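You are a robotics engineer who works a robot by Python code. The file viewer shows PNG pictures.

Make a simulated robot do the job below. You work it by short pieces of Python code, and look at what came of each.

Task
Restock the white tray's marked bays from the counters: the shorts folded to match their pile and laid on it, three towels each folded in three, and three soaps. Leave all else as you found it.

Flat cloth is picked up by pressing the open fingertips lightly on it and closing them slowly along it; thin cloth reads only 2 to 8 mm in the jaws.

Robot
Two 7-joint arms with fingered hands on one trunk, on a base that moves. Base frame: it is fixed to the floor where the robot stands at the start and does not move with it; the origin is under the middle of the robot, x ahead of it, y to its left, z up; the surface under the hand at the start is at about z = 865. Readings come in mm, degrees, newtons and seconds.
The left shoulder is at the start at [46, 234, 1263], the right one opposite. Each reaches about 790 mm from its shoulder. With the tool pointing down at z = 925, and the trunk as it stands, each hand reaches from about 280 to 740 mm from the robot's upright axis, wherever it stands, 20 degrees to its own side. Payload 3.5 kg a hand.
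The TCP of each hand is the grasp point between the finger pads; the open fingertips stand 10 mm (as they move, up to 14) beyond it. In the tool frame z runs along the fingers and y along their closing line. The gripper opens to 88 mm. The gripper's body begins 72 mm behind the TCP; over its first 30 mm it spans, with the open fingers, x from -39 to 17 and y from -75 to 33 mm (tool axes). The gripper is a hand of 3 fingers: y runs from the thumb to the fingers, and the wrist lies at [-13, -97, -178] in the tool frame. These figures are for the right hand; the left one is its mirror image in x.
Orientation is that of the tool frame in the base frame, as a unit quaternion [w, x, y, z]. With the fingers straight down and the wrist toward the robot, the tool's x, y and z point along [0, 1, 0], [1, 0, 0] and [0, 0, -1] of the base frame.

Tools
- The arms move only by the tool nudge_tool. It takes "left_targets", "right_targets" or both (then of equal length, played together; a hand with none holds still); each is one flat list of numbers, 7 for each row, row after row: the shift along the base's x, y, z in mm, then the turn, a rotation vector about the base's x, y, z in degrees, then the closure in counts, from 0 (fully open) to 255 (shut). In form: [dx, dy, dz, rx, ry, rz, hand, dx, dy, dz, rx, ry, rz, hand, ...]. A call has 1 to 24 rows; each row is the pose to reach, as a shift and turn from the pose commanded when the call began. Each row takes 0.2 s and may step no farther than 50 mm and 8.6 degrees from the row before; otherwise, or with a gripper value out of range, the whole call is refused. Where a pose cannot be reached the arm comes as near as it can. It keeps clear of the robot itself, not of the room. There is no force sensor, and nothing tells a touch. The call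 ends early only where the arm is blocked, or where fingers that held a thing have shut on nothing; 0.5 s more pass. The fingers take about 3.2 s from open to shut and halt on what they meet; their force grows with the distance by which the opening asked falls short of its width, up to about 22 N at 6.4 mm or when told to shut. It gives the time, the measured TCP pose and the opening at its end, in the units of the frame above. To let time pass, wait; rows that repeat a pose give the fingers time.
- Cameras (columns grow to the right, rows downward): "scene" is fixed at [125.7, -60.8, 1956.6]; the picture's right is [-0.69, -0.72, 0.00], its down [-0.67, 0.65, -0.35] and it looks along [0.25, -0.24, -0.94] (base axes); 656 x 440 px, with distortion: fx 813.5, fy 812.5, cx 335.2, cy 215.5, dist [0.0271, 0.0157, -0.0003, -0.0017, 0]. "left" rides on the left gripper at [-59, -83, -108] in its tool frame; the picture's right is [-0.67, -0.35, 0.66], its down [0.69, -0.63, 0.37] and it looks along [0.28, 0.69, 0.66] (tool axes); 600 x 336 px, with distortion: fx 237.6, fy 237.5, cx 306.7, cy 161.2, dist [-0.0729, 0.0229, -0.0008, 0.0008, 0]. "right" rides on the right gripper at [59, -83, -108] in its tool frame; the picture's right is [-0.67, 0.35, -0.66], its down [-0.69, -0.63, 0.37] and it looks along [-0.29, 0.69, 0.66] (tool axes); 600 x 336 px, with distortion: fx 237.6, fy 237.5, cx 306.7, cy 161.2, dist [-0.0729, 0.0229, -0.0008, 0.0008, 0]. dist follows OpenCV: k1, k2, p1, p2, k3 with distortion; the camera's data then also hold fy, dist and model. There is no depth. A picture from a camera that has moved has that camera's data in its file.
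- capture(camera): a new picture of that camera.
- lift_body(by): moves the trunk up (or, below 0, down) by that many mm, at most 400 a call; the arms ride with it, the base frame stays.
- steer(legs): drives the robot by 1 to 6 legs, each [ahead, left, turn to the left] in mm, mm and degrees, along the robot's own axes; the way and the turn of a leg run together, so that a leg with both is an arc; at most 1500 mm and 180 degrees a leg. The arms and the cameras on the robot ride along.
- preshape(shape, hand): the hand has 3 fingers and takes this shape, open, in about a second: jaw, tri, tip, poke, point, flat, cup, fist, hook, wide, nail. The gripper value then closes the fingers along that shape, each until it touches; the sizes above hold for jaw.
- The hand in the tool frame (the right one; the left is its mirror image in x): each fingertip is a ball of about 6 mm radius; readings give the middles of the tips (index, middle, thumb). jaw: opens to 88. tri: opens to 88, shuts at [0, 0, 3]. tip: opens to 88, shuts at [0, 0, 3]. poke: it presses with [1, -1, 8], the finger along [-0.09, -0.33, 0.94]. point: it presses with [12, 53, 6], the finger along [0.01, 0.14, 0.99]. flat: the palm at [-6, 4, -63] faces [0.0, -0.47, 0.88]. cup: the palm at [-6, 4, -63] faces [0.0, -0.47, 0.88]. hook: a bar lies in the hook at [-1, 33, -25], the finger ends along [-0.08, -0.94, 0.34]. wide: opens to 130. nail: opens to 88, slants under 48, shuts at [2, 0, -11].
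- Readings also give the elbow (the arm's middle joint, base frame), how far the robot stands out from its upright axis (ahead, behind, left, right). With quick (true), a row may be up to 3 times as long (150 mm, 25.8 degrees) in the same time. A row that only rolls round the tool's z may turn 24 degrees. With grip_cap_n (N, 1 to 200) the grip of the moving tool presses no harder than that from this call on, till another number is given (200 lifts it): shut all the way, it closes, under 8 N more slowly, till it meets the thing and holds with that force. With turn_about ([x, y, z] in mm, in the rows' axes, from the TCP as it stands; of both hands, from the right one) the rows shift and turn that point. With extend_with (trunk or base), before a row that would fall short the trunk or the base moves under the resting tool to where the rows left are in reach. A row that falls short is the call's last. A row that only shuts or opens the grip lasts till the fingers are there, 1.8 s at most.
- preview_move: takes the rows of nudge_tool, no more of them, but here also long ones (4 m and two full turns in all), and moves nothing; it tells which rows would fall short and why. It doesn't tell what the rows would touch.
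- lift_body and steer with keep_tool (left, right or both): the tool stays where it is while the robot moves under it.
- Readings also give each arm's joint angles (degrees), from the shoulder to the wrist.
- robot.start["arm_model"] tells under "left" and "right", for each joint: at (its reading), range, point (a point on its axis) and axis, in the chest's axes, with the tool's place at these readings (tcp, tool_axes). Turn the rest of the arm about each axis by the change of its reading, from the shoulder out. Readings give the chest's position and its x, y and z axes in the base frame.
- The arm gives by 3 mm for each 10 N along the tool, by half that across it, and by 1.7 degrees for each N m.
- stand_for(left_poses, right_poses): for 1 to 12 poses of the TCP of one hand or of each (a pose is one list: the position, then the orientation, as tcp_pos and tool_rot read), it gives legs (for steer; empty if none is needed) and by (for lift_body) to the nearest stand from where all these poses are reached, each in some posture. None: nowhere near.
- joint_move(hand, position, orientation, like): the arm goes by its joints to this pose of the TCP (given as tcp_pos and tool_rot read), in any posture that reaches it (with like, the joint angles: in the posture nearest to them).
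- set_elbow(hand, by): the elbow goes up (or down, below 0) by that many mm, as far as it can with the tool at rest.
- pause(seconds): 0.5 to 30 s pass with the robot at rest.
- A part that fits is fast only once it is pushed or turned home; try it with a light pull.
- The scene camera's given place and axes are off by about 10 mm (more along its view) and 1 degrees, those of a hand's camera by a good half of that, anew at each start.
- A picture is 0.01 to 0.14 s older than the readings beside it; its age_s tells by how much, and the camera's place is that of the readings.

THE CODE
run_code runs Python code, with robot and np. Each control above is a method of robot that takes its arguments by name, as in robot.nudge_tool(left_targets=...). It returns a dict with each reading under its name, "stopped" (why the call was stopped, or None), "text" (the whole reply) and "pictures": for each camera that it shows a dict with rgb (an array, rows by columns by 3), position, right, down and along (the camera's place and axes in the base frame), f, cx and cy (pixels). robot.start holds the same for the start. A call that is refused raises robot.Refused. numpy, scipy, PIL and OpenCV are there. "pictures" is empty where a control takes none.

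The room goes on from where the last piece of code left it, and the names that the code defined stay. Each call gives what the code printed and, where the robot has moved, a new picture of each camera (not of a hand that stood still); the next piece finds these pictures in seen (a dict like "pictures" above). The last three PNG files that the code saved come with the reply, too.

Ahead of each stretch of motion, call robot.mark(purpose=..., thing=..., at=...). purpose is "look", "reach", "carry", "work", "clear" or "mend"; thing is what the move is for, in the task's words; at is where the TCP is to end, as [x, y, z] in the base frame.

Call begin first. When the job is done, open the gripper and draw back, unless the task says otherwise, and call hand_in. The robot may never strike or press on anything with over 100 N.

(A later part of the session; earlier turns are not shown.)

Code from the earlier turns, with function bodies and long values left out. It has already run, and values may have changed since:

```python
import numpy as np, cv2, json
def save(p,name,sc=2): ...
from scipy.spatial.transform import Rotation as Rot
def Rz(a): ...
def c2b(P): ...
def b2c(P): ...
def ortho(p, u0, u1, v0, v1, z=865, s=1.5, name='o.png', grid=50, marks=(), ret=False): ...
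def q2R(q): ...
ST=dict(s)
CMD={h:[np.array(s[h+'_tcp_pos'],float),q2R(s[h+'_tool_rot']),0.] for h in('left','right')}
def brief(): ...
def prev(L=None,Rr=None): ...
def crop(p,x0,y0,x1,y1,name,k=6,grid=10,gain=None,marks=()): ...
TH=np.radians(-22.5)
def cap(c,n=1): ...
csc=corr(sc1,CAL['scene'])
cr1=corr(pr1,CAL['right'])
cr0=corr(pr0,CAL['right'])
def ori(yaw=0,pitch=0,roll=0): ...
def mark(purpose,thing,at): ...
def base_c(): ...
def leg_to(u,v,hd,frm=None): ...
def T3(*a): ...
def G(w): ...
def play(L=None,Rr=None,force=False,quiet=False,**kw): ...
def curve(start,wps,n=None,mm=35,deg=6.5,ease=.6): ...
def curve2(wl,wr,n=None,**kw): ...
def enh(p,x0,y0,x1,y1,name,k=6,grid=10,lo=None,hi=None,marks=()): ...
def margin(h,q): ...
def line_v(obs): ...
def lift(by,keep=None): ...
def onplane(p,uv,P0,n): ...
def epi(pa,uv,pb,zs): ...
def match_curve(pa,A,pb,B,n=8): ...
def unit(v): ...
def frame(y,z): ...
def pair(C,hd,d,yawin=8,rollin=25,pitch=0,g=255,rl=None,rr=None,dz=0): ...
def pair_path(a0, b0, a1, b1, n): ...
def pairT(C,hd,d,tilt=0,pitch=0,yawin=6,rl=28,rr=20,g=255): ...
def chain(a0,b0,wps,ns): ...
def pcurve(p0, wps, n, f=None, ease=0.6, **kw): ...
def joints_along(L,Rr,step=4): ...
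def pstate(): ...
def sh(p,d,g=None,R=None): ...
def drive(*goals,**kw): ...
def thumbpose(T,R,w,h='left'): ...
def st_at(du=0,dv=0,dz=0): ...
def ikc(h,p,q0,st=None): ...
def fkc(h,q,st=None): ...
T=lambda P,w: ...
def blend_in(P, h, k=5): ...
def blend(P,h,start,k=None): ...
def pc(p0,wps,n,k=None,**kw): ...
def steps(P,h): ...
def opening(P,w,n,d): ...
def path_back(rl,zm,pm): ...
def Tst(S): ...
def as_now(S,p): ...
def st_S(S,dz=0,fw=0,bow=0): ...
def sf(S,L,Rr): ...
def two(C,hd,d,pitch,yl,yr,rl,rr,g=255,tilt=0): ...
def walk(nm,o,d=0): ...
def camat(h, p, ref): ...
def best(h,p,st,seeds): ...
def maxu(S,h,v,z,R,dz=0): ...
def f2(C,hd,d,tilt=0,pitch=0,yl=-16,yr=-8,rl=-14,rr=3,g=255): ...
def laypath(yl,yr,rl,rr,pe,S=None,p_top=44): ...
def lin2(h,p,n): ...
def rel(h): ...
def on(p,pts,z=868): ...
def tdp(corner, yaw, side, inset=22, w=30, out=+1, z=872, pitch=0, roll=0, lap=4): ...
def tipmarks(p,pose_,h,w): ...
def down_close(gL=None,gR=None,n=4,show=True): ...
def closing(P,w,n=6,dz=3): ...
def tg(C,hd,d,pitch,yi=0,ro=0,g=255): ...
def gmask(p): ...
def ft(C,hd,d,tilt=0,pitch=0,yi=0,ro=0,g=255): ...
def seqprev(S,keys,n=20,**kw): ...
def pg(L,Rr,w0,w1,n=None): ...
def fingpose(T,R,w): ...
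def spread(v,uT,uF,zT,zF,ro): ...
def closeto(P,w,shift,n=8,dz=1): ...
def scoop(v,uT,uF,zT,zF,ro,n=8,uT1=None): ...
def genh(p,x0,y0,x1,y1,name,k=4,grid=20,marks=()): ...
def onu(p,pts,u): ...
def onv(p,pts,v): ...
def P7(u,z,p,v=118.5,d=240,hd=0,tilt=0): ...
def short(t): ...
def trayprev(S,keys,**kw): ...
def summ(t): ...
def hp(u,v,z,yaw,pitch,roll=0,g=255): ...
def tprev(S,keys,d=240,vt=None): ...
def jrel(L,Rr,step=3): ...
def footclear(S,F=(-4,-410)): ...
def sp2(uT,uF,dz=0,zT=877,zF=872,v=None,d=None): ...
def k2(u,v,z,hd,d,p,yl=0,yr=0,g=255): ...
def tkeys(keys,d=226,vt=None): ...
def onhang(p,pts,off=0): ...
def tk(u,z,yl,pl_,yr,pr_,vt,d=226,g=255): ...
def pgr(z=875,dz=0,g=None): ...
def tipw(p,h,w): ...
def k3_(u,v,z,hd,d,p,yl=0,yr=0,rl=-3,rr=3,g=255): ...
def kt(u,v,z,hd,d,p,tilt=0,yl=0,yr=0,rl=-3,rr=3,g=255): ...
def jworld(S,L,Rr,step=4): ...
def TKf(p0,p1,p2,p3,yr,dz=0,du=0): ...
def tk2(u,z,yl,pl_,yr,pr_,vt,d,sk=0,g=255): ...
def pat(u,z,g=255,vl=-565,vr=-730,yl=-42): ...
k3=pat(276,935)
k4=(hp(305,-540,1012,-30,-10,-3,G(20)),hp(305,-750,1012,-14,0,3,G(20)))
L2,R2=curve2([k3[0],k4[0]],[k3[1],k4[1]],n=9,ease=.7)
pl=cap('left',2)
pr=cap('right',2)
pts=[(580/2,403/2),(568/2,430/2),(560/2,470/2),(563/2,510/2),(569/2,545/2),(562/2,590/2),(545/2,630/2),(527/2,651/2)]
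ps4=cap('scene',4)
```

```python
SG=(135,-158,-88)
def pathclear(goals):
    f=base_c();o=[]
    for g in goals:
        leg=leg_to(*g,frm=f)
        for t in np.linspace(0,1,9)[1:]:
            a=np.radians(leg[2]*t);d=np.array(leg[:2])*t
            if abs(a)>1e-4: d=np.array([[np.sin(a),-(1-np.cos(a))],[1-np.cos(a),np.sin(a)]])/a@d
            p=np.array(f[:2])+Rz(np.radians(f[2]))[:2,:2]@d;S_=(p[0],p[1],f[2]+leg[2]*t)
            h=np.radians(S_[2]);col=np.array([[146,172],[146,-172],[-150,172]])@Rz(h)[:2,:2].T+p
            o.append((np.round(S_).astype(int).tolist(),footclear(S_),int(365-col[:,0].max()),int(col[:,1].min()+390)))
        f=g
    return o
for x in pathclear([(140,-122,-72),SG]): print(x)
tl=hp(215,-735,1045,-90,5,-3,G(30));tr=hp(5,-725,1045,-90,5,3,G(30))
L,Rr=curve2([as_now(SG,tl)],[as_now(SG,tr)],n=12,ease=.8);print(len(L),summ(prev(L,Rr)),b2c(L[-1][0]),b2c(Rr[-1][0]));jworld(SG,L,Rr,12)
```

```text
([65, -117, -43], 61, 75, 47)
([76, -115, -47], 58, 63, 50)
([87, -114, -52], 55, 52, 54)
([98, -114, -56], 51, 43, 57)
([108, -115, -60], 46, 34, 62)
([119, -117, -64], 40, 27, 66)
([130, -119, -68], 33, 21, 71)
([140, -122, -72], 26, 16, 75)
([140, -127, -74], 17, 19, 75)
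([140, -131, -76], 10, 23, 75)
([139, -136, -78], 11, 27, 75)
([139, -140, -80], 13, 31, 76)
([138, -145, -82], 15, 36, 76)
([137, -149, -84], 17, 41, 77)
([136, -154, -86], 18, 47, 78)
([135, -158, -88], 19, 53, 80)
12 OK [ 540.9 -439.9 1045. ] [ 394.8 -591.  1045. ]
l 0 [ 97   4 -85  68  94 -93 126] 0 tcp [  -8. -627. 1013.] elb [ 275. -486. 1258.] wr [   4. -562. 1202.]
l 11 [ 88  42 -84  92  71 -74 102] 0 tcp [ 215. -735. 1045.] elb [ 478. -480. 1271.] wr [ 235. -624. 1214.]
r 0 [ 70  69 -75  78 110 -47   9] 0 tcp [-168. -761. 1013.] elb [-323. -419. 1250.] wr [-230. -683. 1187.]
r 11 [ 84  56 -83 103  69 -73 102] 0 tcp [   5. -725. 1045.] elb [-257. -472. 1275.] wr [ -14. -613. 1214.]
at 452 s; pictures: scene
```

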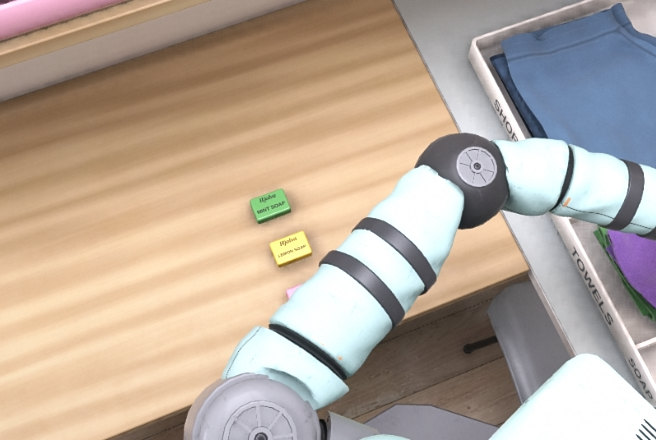

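```python
SG=(128,-150,-89);way=[(118,-85,-80),SG]
for x in pathclear(way)[1::2]: print(x)
L,Rr=curve2([as_now(SG,tl)],[as_now(SG,tr)],n=12,ease=.8);print(len(L),summ(prev(L,Rr)))
mark('reach','grey towel',c2b([110,-730,1045]))
r=play(L,Rr)
r=drive(*way)
pl=cap('left',3); pr=cap('right',3)
save(pl,'l.png',2); save(pr,'r.png',2)
```

```text
([68, -106, -49], 52, 71, 60)
([83, -96, -60], 34, 59, 80)
([100, -89, -70], 38, 53, 104)
([118, -85, -80], 71, 52, 131)
([121, -101, -82], 61, 53, 121)
([124, -117, -84], 51, 55, 110)
([126, -134, -87], 41, 58, 100)
([128, -150, -89], 30, 62, 91)
12 OK
t=456.0 left c=[ 556.9 -430.6 1045.1] err=[-0.2  0.6  0.1] 0.2deg w=27.5 q=[87, 44, -84, 93, 71, -74, 101]
   right c=[ 413.5 -585.2 1045.2] err=[-0.1 -0.3  0.2] 0.3deg w=27.5 q=[85, 54, -83, 100, 70, -73, 101]
drive [[3.0, 73.0, -41.0], [66.0, 4.0, -9.0]] -> [ 89.9 -92.9 -63.8] stopped in leg 1: the robot was blocked; the commanded pose is now the measured one
t=464.5 left c=[ 417.9 -585.1 1044.4] err=[0. 0. 0.] 0.0deg w=27.5 q=[87, 44, -84, 93, 71, -74, 101]
   right c=[ 223.  -665.2 1045.2] err=[0. 0. 0.] 0.0deg w=27.5 q=[85, 54, -83, 101, 70, -73, 102]
at 465 s; pictures: scene, right, left, l.png, r.png
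```

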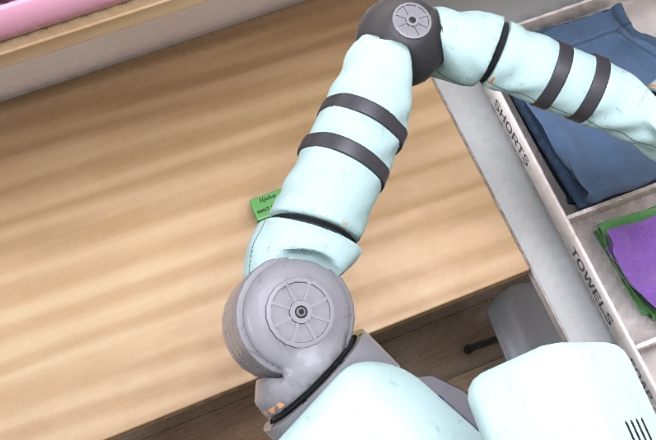

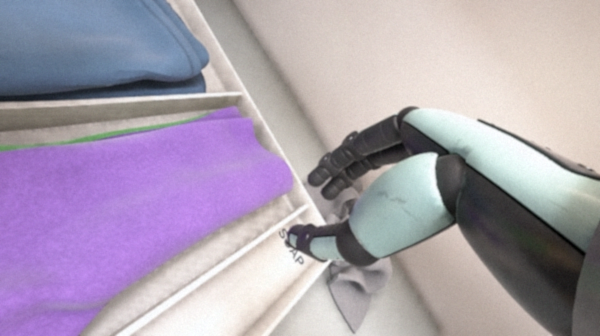

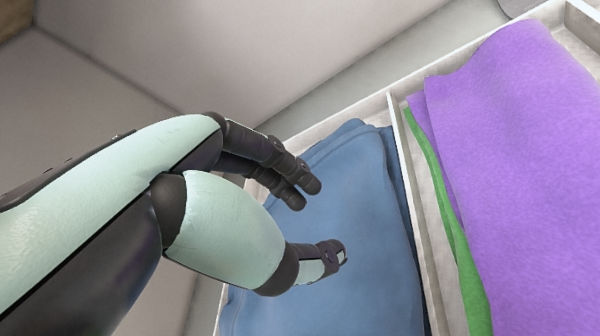

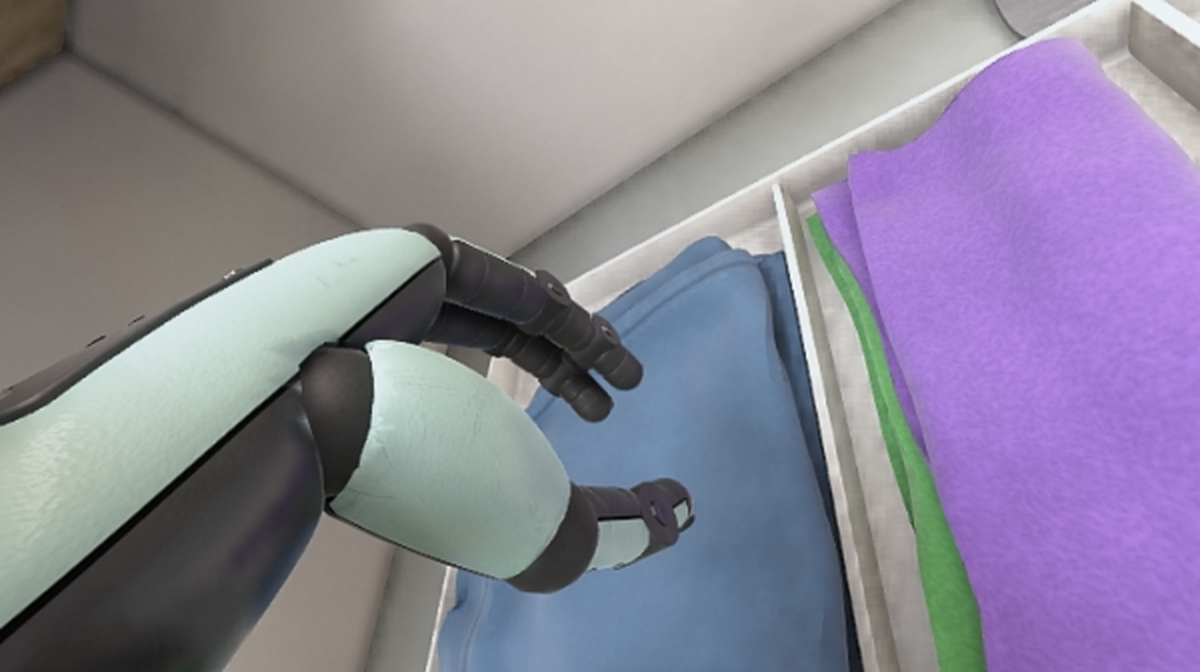

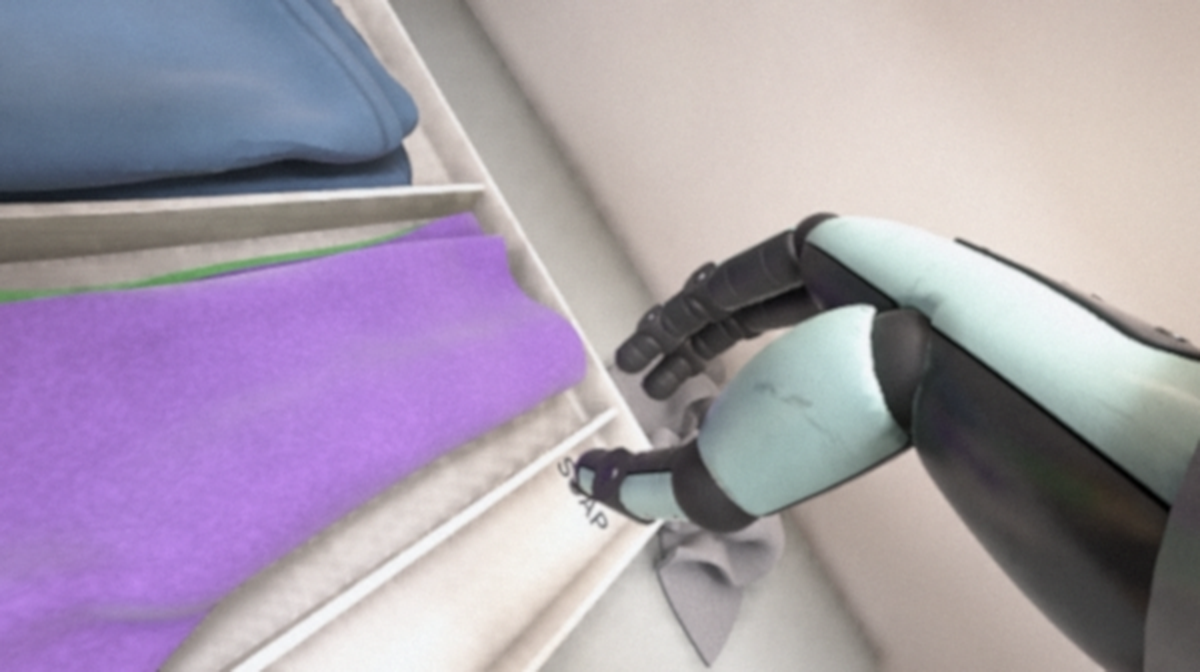

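```python
print(r['text'][:600])
print(on(pr,[(707/2,665/2),(657/2,570/2),(742/2,590/2)],z=868).round().tolist())
print(on(cr1,[(132/2,148/2),(155/2,183/2)],z=10).round().tolist(),on(cr1,[(100/2,235/2)],z=450).round().tolist())
ps=cap('scene',3);print(on(ps,[(467,349)],z=10).round(),on(csc,[(467,349)],z=10).round())
hr=hp(48,-812,975,-88,4,3,G(28))
Rr=curve(CMD['right'],[hr],n=11,ease=.8);print(summ(prev(None,Rr)));jworld(base_c(),None,Rr,12)
mark('reach','grey towel',hr[0])
r=play(None,Rr)
pr=cap('right',4);save(pr,'r.png',2)
ortho(pr,-60,300,-1020,-740,z=875,s=3,name='c.png',grid=20)
```

```text
clock: 464.0
left_tcp_pos: [161.9, -700.6, 1044.4]
left_tool_rot: [0.044, 0.998, 0.023, -0.024]
left_grip_width: 27.5
left_shape: jaw
left_fingertips: [[-4.6, 22.2, 3.9], [9.7, 19.2, 4.5], [0.9, -20.9, 3.0]]
left_joint angles: [87.2, 44.3, -83.6, 92.8, 71.0, -73.5, 100.9]
left_elbow: [412.0, -427.0, 1271.0]
right_tcp_pos: [-48.7, -699.9, 1045.1]
right_tool_rot: [0.045, 0.998, 0.022, 0.028]
right_grip_width: 27.5
right_shape: jaw
right_fingertips: [[5.6, 20.2, 4.0], [-10.3, 20.2, 3.8], [0.1, -20.7, 1.9]]
right_joint angles: [84.7, 53.8, -83.1, 100.7, 69.6, -72.8, 101.5]
right_elbow: [-322.0, -4
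[[14.0, -792.0, 868.0], [90.0, -799.0, 868.0], [16.0, -869.0, 868.0]]
[[-8.0, -393.0, 10.0], [-54.0, -452.0, 10.0]] [7.0, -370.0, 450.0]
[ 419. -458.   10.] [ 421. -460.   10.]
OK
r 0 [ 84  54 -83 100  69 -72 101] 0 tcp [ 217. -671. 1043.] elb [-126. -540. 1272.] wr [ 153. -574. 1211.]
r 10 [ 73  62 -85  78  67 -57  93] 0 tcp [  48. -812.  975.] elb [-183. -529. 1240.] wr [  24. -701. 1139.]
t=467.8 left c=[ 417.5 -585.3 1044.5] err=[-0.5 -0.2  0.1] 0.0deg w=27.5 q=[87, 44, -84, 93, 71, -73, 101]
   right c=[  48.7 -812.1  975.7] err=[ 0.7 -0.1  0.7] 0.4deg w=27.5 q=[73, 63, -84, 79, 66, -58, 94]
at 468 s; pictures: scene, right, r.png, c.png
```

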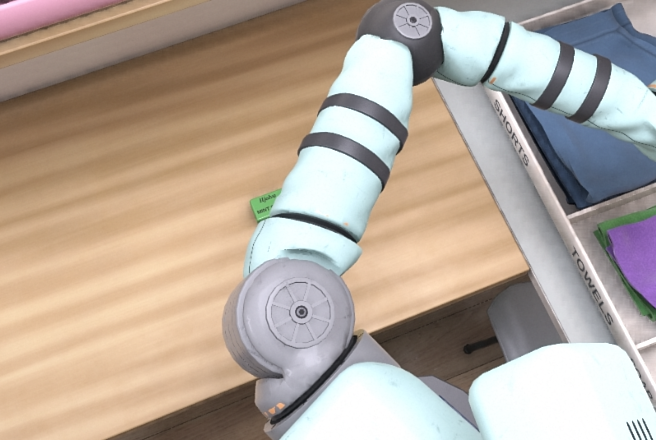

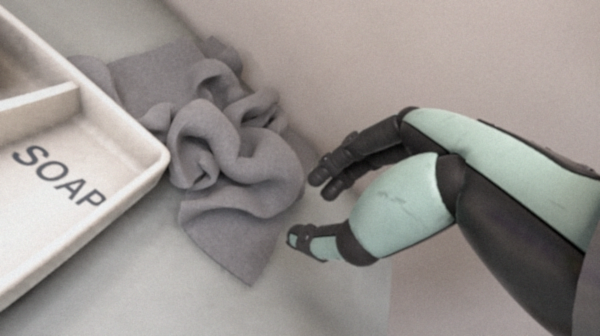

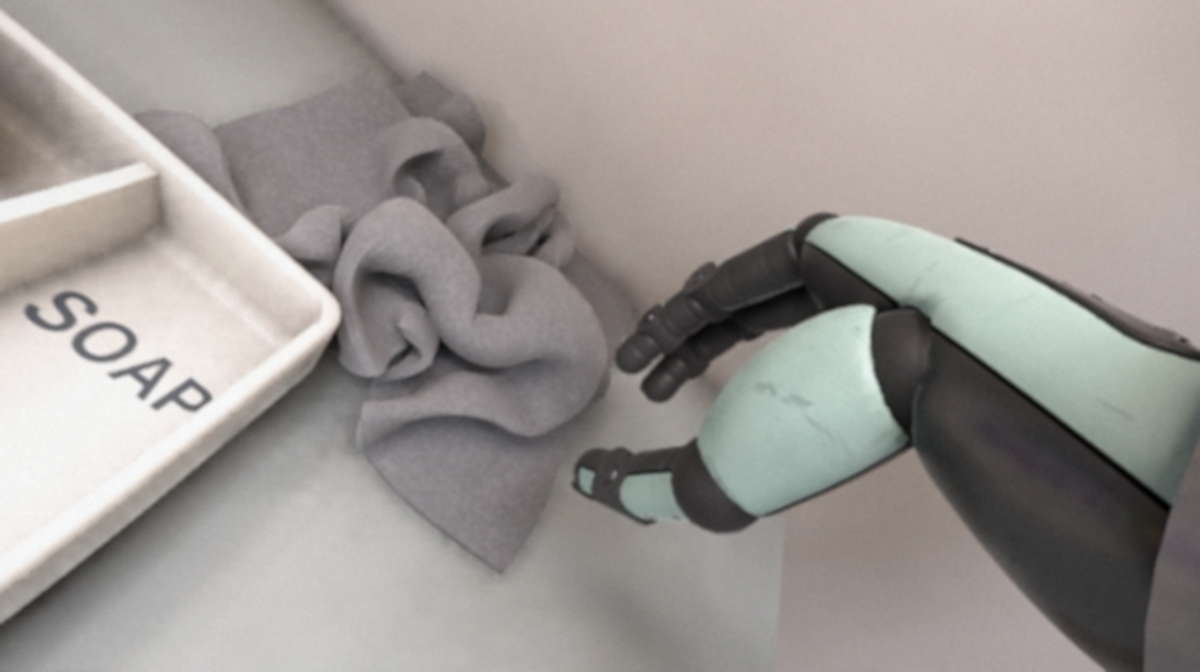

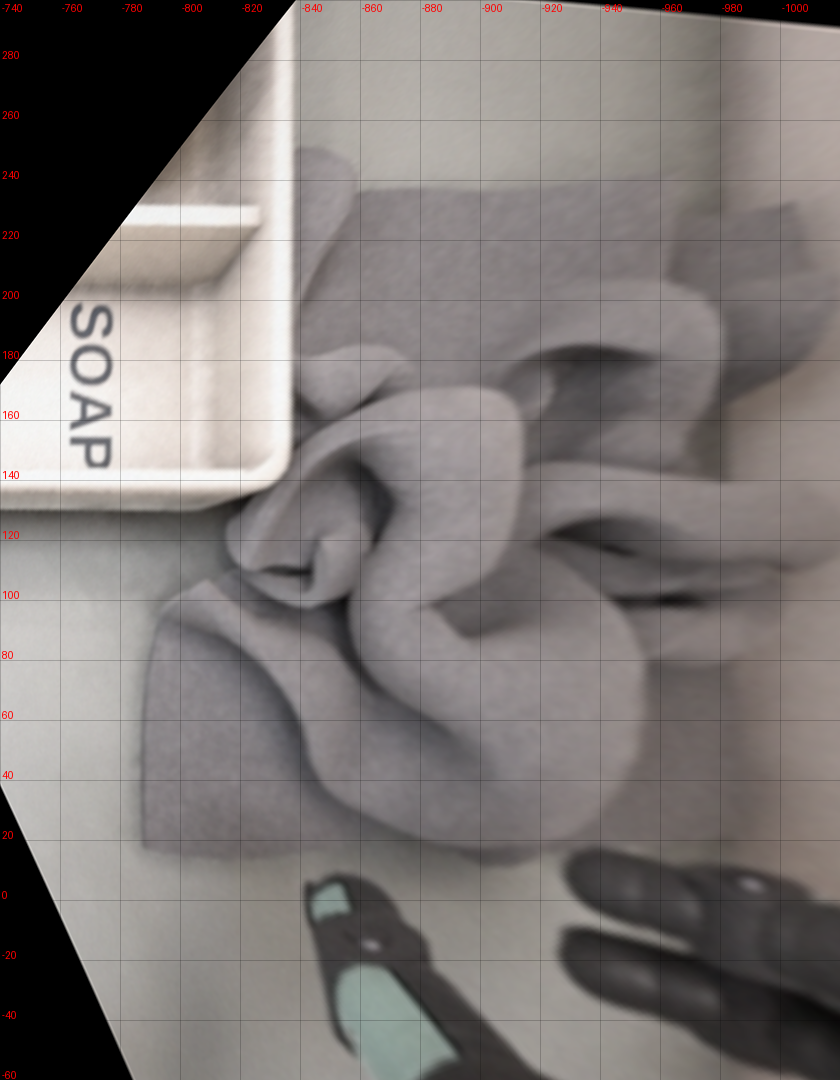

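```python
print(on(pr,[(500/2,573/2),(360/2,447/2),(556/2,470/2)],z=867).round().tolist())
yw=-114;WQ=26
y=np.array([np.cos(np.radians(yw)),np.sin(np.radians(yw))]);Pc=np.array([47,-793])+y*(WQ/2+6)
gr=hp(Pc[0],Pc[1],875,yw,0,3,G(WQ));print(tipw(gr,'right',WQ))
Rr=curve(CMD['right'],[sh(gr,[4,10,28]),gr],n=9,ease=.8)+closing(gr,WQ,n=7,dz=2)
print(summ(prev(None,Rr)))
mark('reach','grey towel',gr[0])
r=play(None,Rr)
pr=cap('right',3);save(pr,'r.png',2)
```

```text
[[15.0, -790.0, 867.0], [95.0, -797.0, 867.0], [13.0, -848.0, 867.0]]
[[  36.2 -829.8  872.8]
 [  23.5 -824.1  871.5]
 [  47.1 -793.   873. ]]
OK
t=472.7 left c=[ 417.4 -585.  1044.6] err=[-0.5  0.1  0.2] 0.0deg w=27.5 q=[87, 44, -84, 93, 71, -74, 101]
   right c=[  39.4 -810.5  878.8] err=[ 0.1 -0.2  1.8] 0.2deg w=0.0 q=[68, 48, -87, 60, 69, -69, 118]
at 473 s; pictures: scene, right, r.png
```

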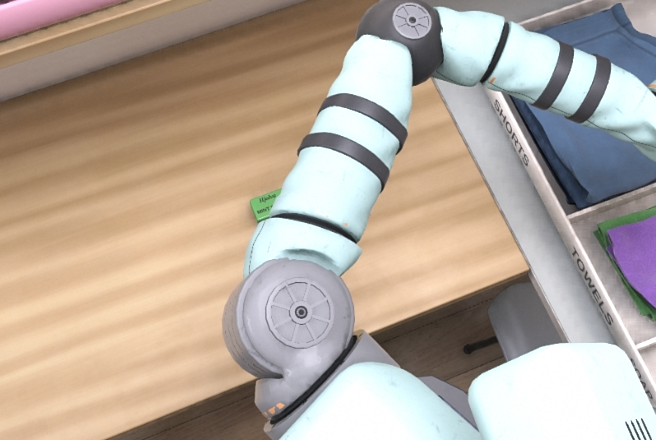

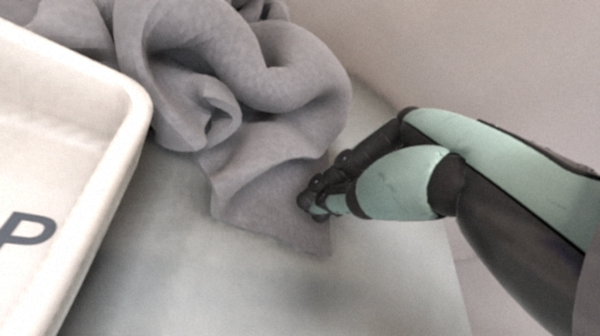

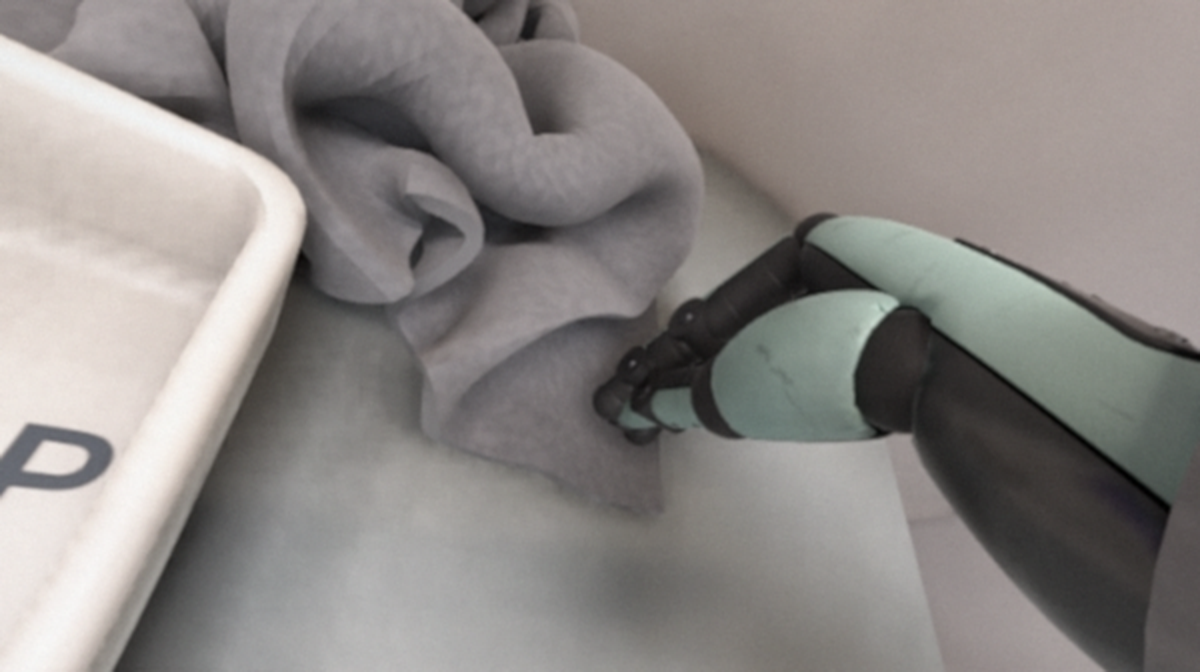

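```python
import inspect
print(brief()); print(base_c())
ps=cap('scene',3); pr=cap('right',3); pl=cap('left',2)
save(ps,'s.png'); save(pr,'r.png')
ortho(ps,-200,450,-1000,-400,z=870,s=1.6,name='o.png')
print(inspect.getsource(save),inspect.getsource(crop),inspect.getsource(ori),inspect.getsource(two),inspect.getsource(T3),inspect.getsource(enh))
```

```text
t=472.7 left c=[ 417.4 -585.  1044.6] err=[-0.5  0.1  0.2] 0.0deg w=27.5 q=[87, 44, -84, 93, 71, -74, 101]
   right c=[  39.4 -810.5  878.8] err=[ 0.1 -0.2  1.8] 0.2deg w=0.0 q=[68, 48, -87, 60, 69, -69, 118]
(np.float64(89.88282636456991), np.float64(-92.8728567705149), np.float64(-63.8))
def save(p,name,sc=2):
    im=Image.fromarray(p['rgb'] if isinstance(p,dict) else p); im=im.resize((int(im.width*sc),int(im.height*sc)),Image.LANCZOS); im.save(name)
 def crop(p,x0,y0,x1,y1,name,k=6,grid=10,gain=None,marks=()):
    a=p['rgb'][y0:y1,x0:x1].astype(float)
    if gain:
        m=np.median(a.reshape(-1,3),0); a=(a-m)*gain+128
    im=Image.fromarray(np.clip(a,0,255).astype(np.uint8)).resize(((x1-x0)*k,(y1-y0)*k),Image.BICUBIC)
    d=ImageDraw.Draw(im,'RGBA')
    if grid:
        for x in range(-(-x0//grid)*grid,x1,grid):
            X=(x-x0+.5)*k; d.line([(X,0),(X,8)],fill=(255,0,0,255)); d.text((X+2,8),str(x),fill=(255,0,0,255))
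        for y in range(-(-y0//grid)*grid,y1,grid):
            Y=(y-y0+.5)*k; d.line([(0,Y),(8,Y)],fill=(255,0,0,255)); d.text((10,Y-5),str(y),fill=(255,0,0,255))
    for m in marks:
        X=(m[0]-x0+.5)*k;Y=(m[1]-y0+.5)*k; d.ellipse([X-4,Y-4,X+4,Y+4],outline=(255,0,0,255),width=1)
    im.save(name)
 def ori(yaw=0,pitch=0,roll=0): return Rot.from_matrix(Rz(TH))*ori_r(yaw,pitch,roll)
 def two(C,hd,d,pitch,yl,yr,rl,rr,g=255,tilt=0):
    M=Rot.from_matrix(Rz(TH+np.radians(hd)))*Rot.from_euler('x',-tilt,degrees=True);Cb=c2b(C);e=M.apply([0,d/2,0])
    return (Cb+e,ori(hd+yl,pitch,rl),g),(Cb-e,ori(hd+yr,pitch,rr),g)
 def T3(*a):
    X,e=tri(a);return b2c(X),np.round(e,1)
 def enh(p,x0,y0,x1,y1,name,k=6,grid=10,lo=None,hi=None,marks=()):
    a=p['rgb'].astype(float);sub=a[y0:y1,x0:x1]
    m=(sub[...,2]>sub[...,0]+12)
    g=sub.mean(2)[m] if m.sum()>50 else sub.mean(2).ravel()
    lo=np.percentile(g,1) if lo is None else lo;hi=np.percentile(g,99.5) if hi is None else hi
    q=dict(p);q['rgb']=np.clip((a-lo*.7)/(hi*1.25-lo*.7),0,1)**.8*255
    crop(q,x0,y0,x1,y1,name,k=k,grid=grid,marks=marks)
at 473 s; pictures: s.png, r.png, o.png
```

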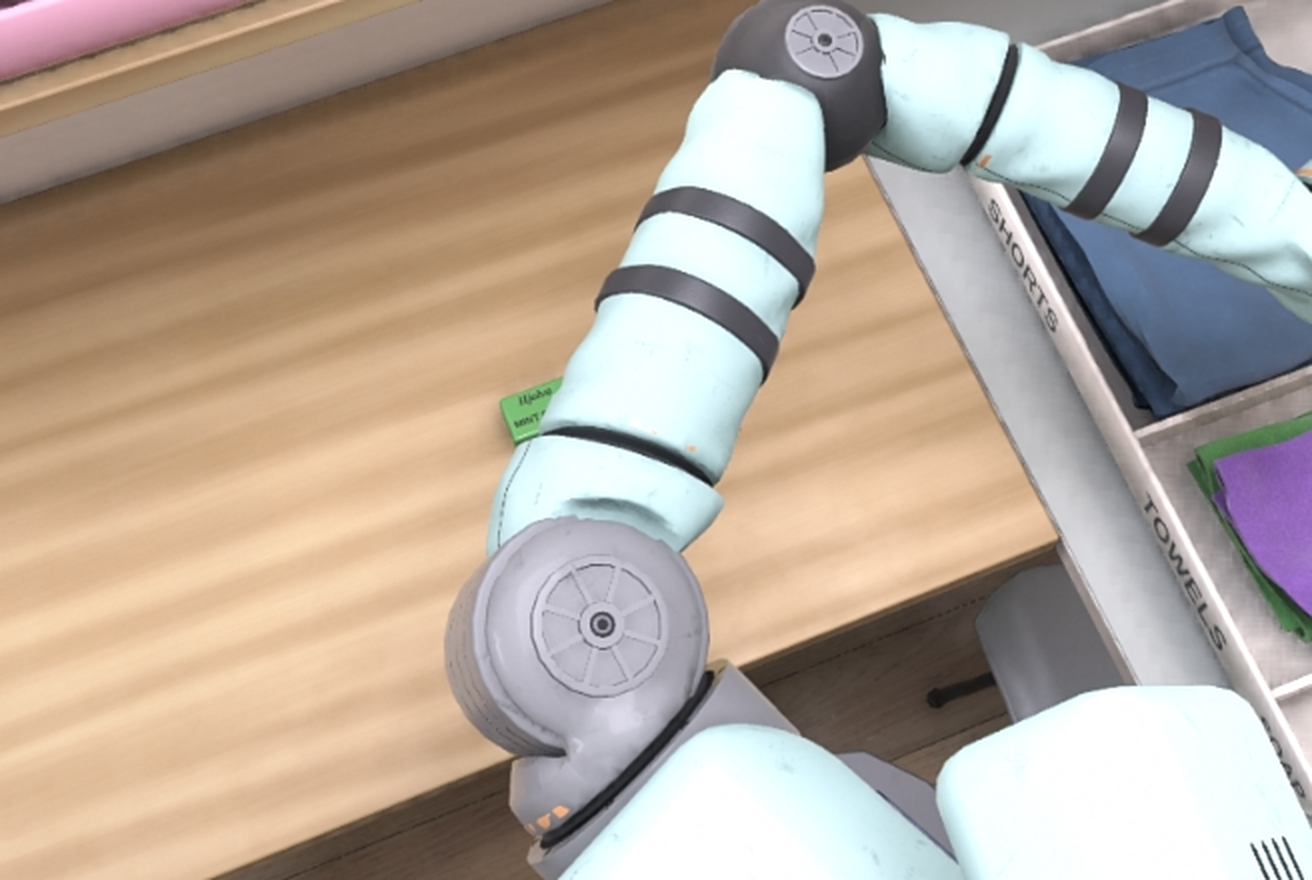

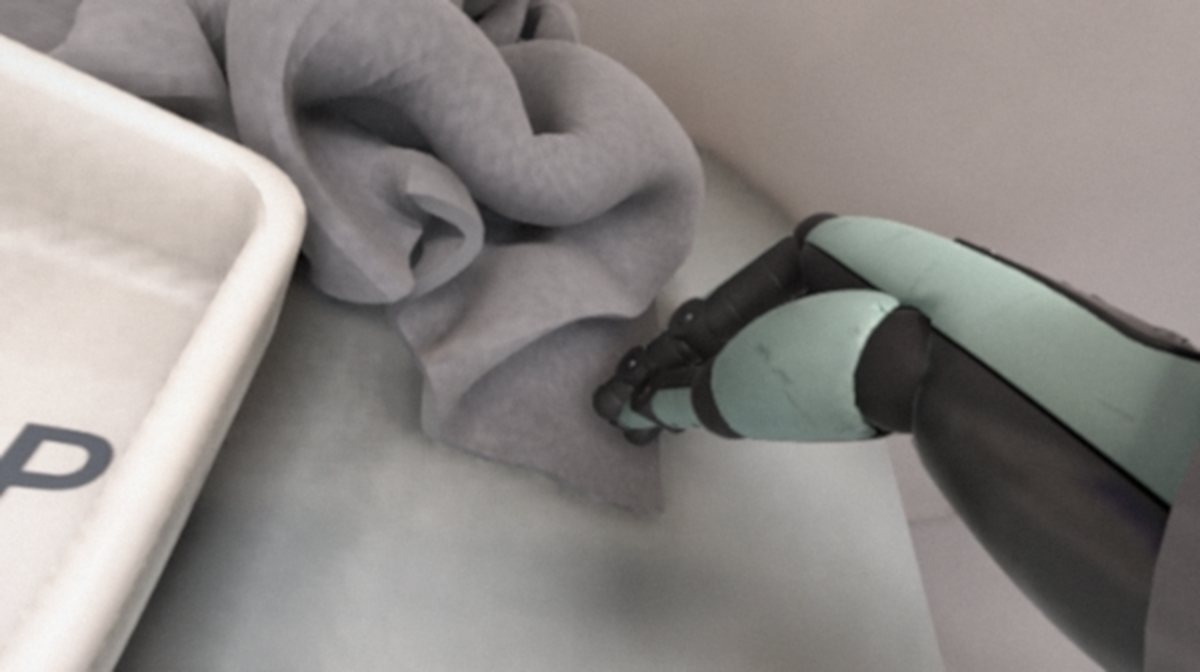

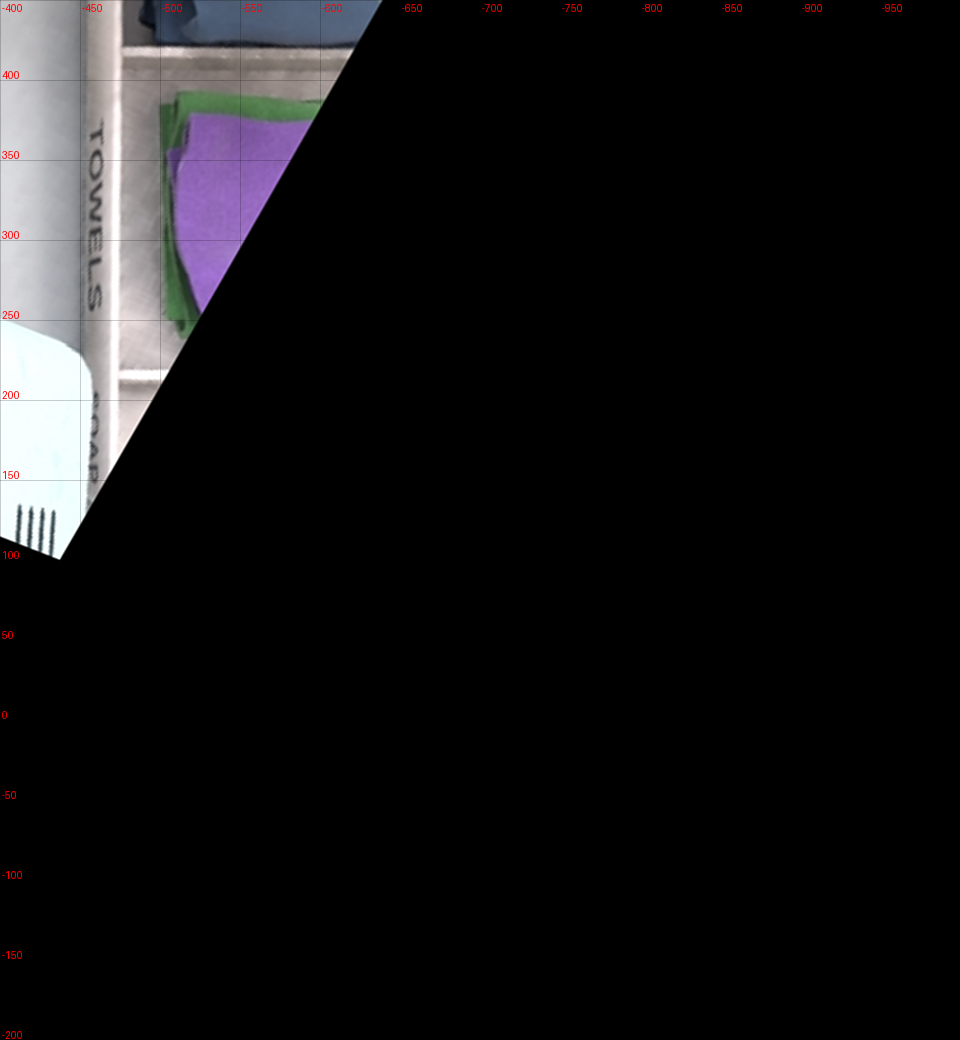

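```python
P=(np.array(ST['right_tcp_pos']),q2R(ST['right_tool_rot']),255)
print(tipw(P,'right',0))
print(b2c(pr['position']))
for n,px in dict(corner=(331,256),edgeA=(214,217),edgeB=(329,165),mid=(275,240)).items(): print(n,on(pr,[px],868),on(pr,[px],872))
ortho(pr,-60,200,-1000,-720,z=868,s=3.5,name='o.png',grid=20,marks=[t[:2] for t in tipw(P,'right',0)])
crop(pr,180,110,380,290,'c.png',k=6,gain=2.0)
save(pl,'l.png')
print(robot.pause.__doc__)
```

```text
[[  41.6 -818.1  876.5]
 [  28.9 -812.4  875.4]
 [  41.9 -805.1  876.8]]
[ 124.6 -757.8  983.7]
corner [  14.1 -784.8  868. ] [  17.9 -783.8  872. ]
edgeA [  91.8 -792.3  868. ] [  92.9 -791.1  872. ]
edgeB [  14.7 -852.   868. ] [  18.5 -848.8  872. ]
mid [  56.3 -787.7  868. ] [  58.7 -786.6  872. ]
None
at 473 s; pictures: o.png, c.png, l.png
```

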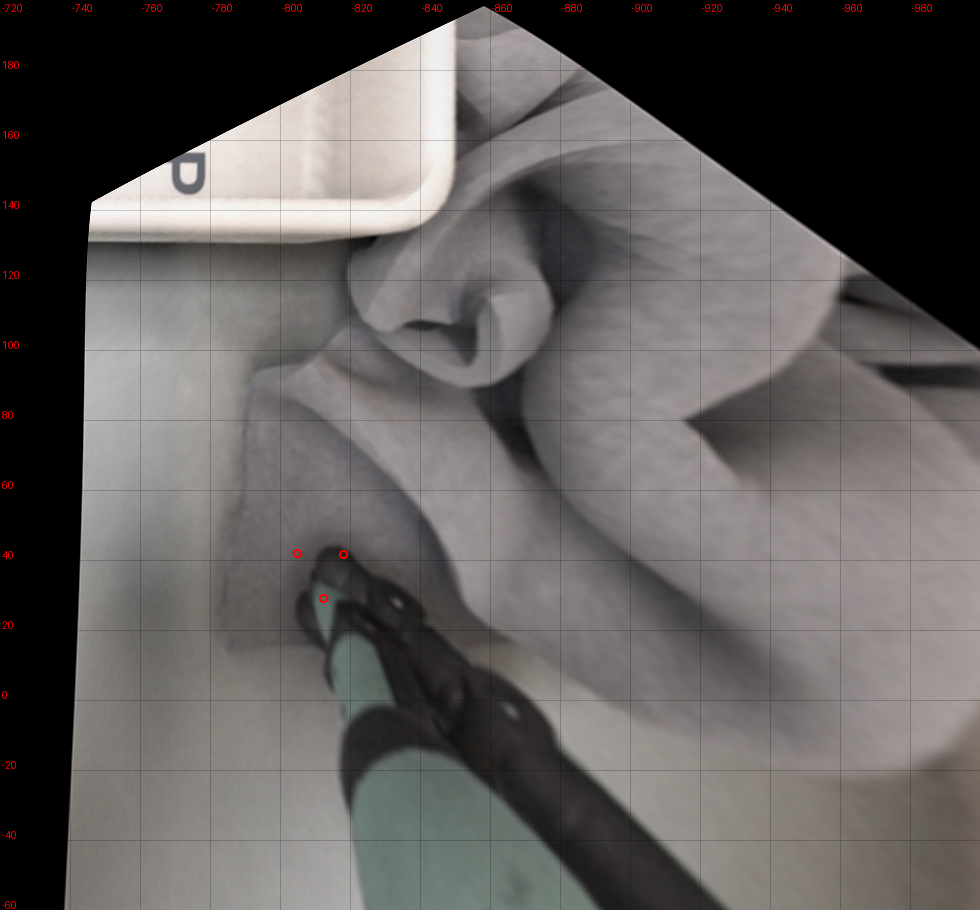

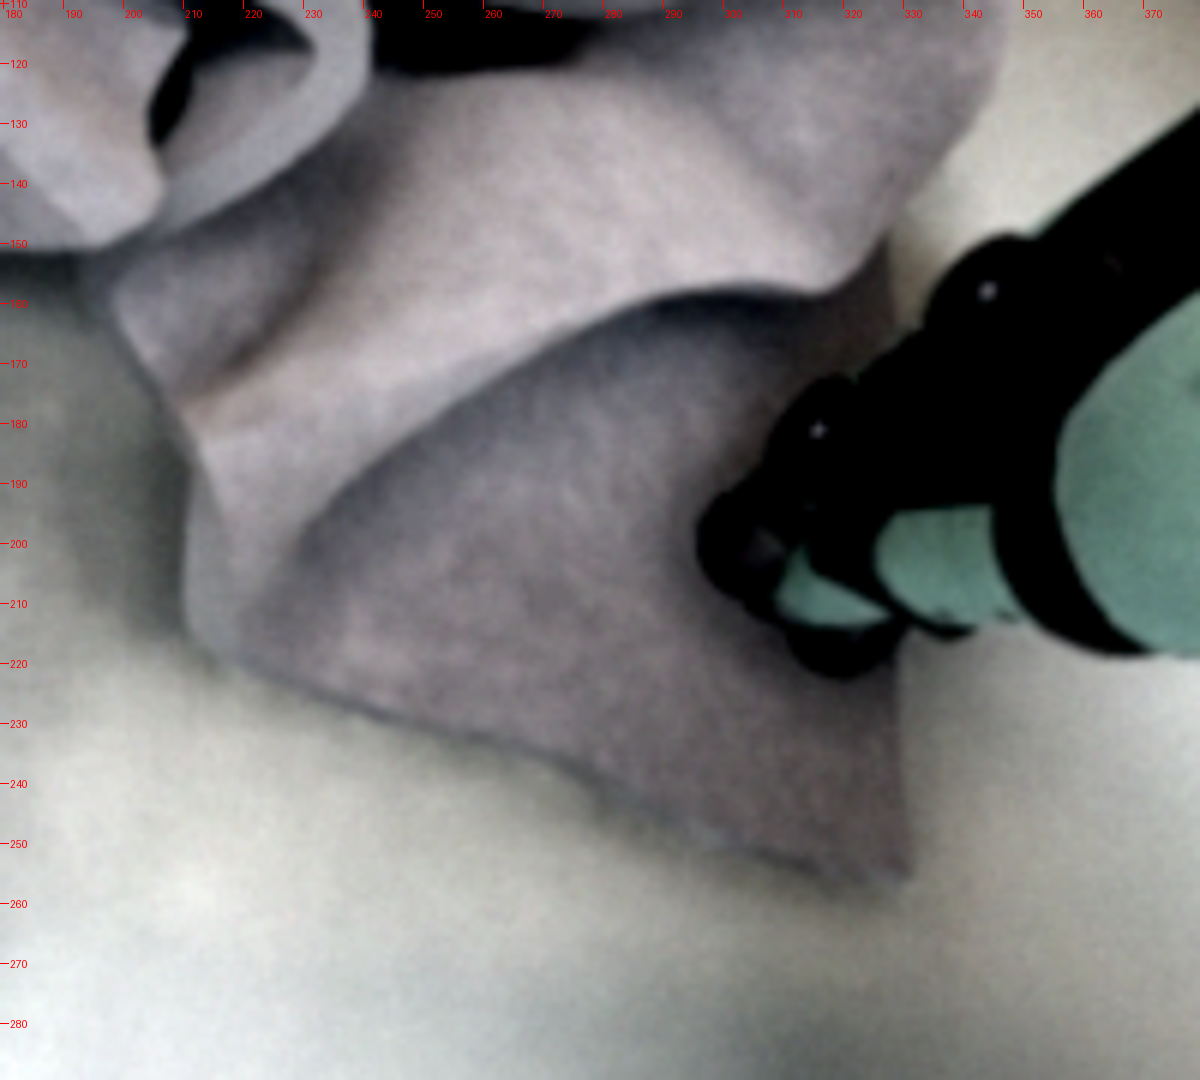

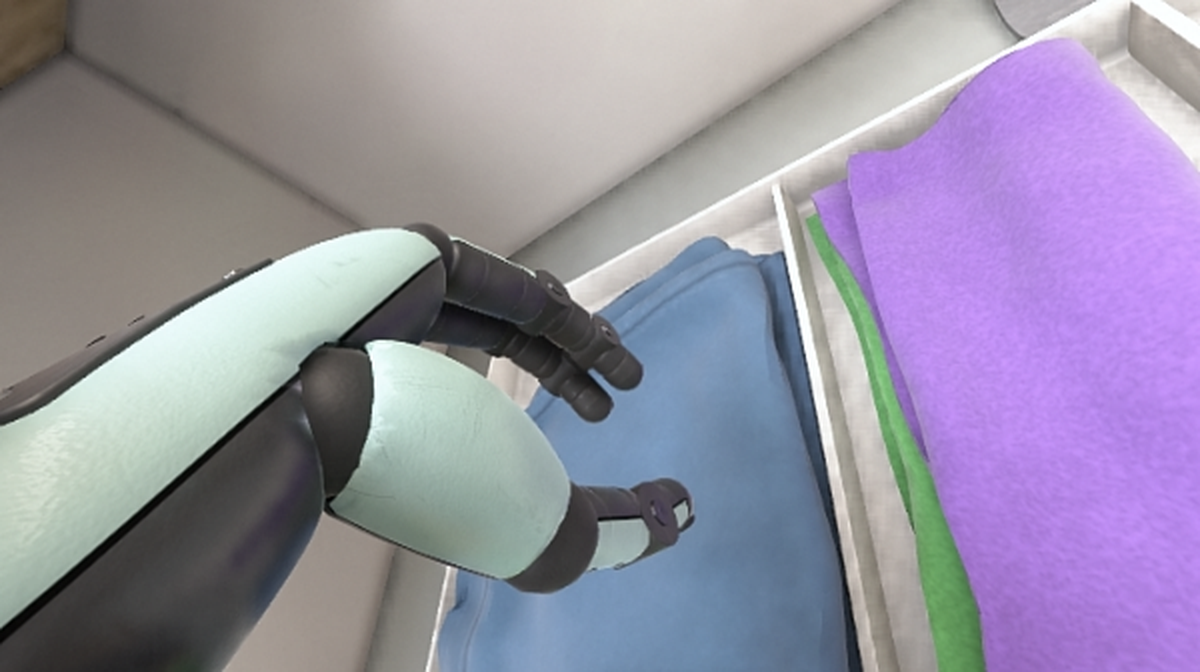

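```python
P=CMD['right']; print(b2c(P[0]), (Rot.from_matrix(Rz(TH)).inv()*P[1]).as_matrix().round(2))
E=hp(-35,-725,876,-118,0,3)
Rr=curve(CMD['right'],[sh(P,[-12,12,-1]),E],n=9)
print(prev(None,Rr))
mark('mend','grey towel',E[0])
play(None,Rr)
pr=cap('right',3)
P=(np.array(ST['right_tcp_pos']),q2R(ST['right_tool_rot']),255)
save(pr,'r.png')
ortho(pr,-120,200,-1000,-640,z=868,s=3,name='o.png',grid=20,marks=[t[:2] for t in tipw(P,'right',0)])
print(tipw(P,'right',0))
```

```text
[  39.3 -810.4  877. ] [[ 0.9 -0.4  0.1]
 [-0.4 -0.9 -0. ]
 [ 0.1  0.  -1. ]]
every row is in reach
t=475.0 left c=[ 417.8 -585.3 1044.4] err=[-0.1 -0.2  0. ] 0.0deg w=27.5 q=[87, 44, -84, 93, 71, -74, 101]
   right c=[ -34.5 -725.1  878.2] err=[ 0.5 -0.1  2.2] 0.3deg w=0.0 q=[64, 66, -89, 93, 63, -79, 140]
[[ -32.8 -732.8  875.9]
 [ -45.2 -726.3  874.8]
 [ -31.6 -719.9  876.2]]
at 475 s; pictures: scene, right, r.png, o.png
```

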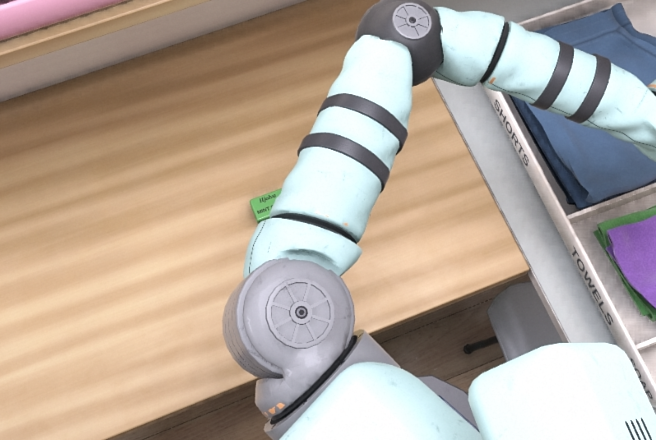

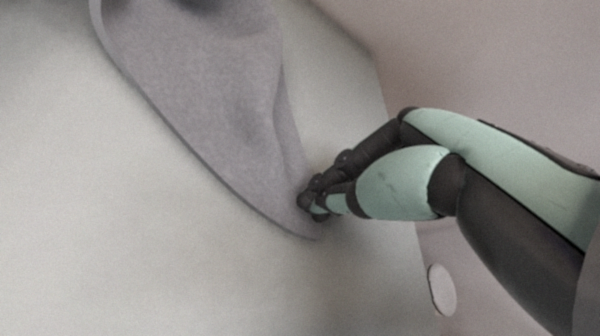

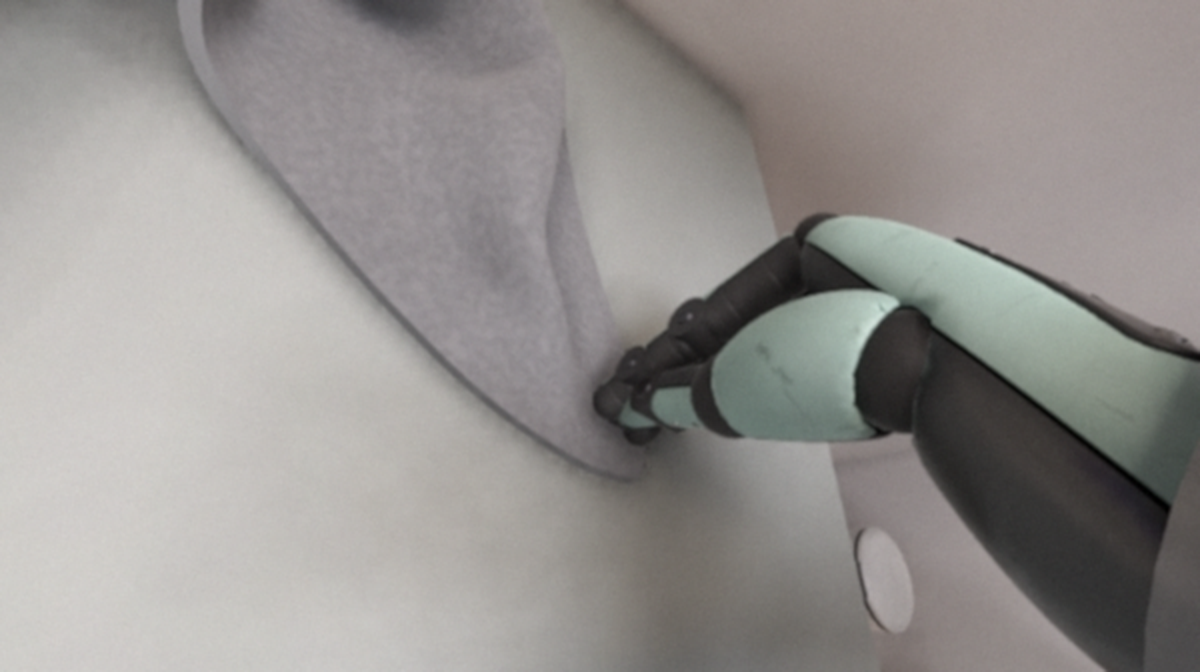

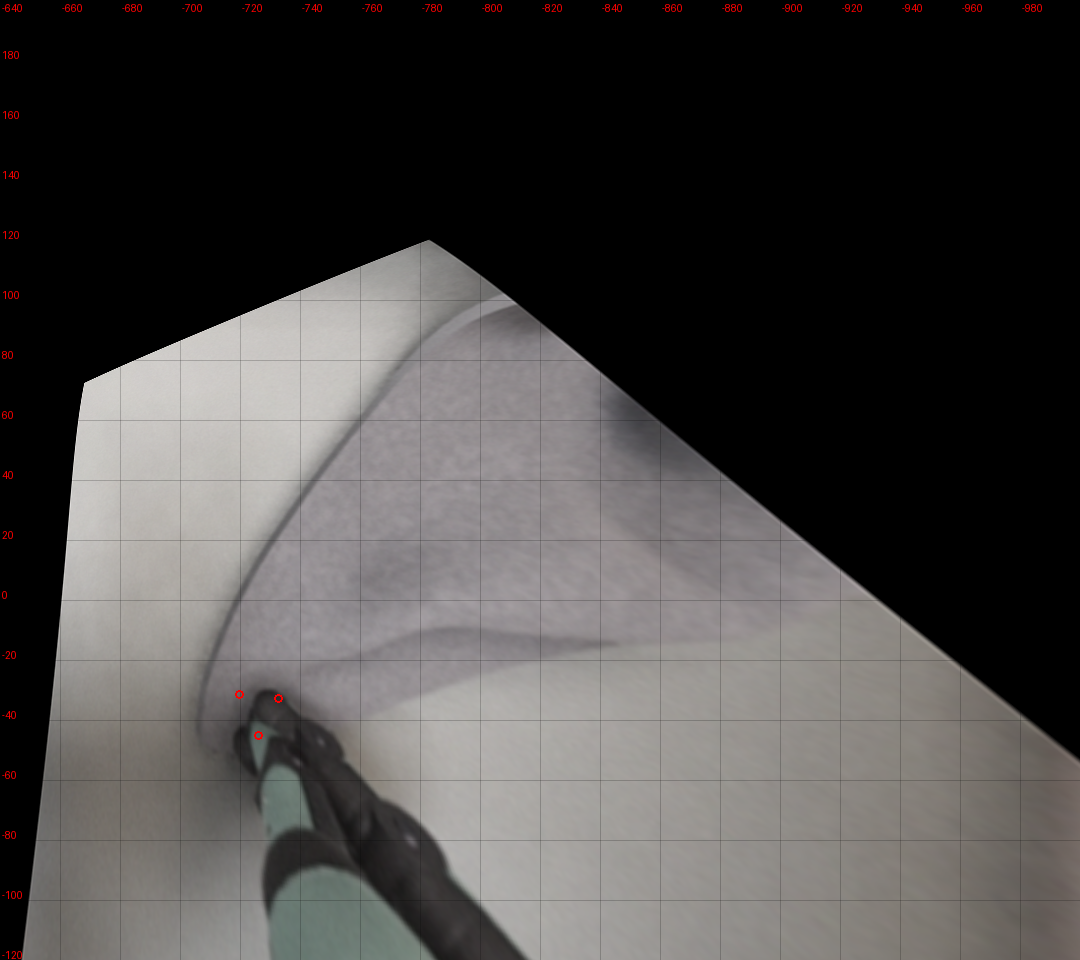

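```python
print({k:v for k,v in ST.items() if 'tip' in k})
print([j['range'] for j in robot.start['arm_model']['right']['joints']] if 'joints' in robot.start['arm_model']['right'] else robot.start['arm_model']['right'].keys())
w=28
Pg=hp(-9,-753,875,-130,0,1,G(w))
print(tipw(Pg,'right',w))
P=CMD['right']
Rr=curve(CMD['right'],[sh(P,[2,-2,16]),hp(-18,-743,897,-125,0,2,G(w*.7)),sh(Pg,[0,0,14]),sh(Pg,[0,0,3])],n=9)+[Pg]
Rr+=closing(Pg,w,n=7,dz=2)
print(prev(None,Rr))
mark('reach','grey towel',Pg[0])
play(None,Rr)
pr=cap('right',3);save(pr,'r.png')
```

```text
{'left_fingertips': [[-4.6, 22.2, 3.9], [9.7, 19.2, 4.5], [0.9, -20.9, 3.0]], 'right_fingertips': [[4.4, 0.2, 3.0], [-8.8, 1.4, 3.8], [-1.6, 2.3, 1.9]]}
dict_keys(['at', 'range', 'point', 'axis', 'slides', 'tcp', 'tool_axes'])
[[ -18.  -771.6  872.6]
 [ -28.7 -762.6  871.8]
 [   3.9 -737.7  873. ]]
every row is in reach
t=479.2 left c=[ 417.5 -584.9 1044.7] err=[-0.4  0.3  0.3] 0.1deg w=27.5 q=[87, 44, -84, 93, 71, -74, 101]
   right c=[  -8.5 -752.4  878.2] err=[0.5 0.6 1.2] 0.1deg w=7.8 q=[67, 56, -88, 78, 75, -88, 144]
at 479 s; pictures: scene, right, r.png
```

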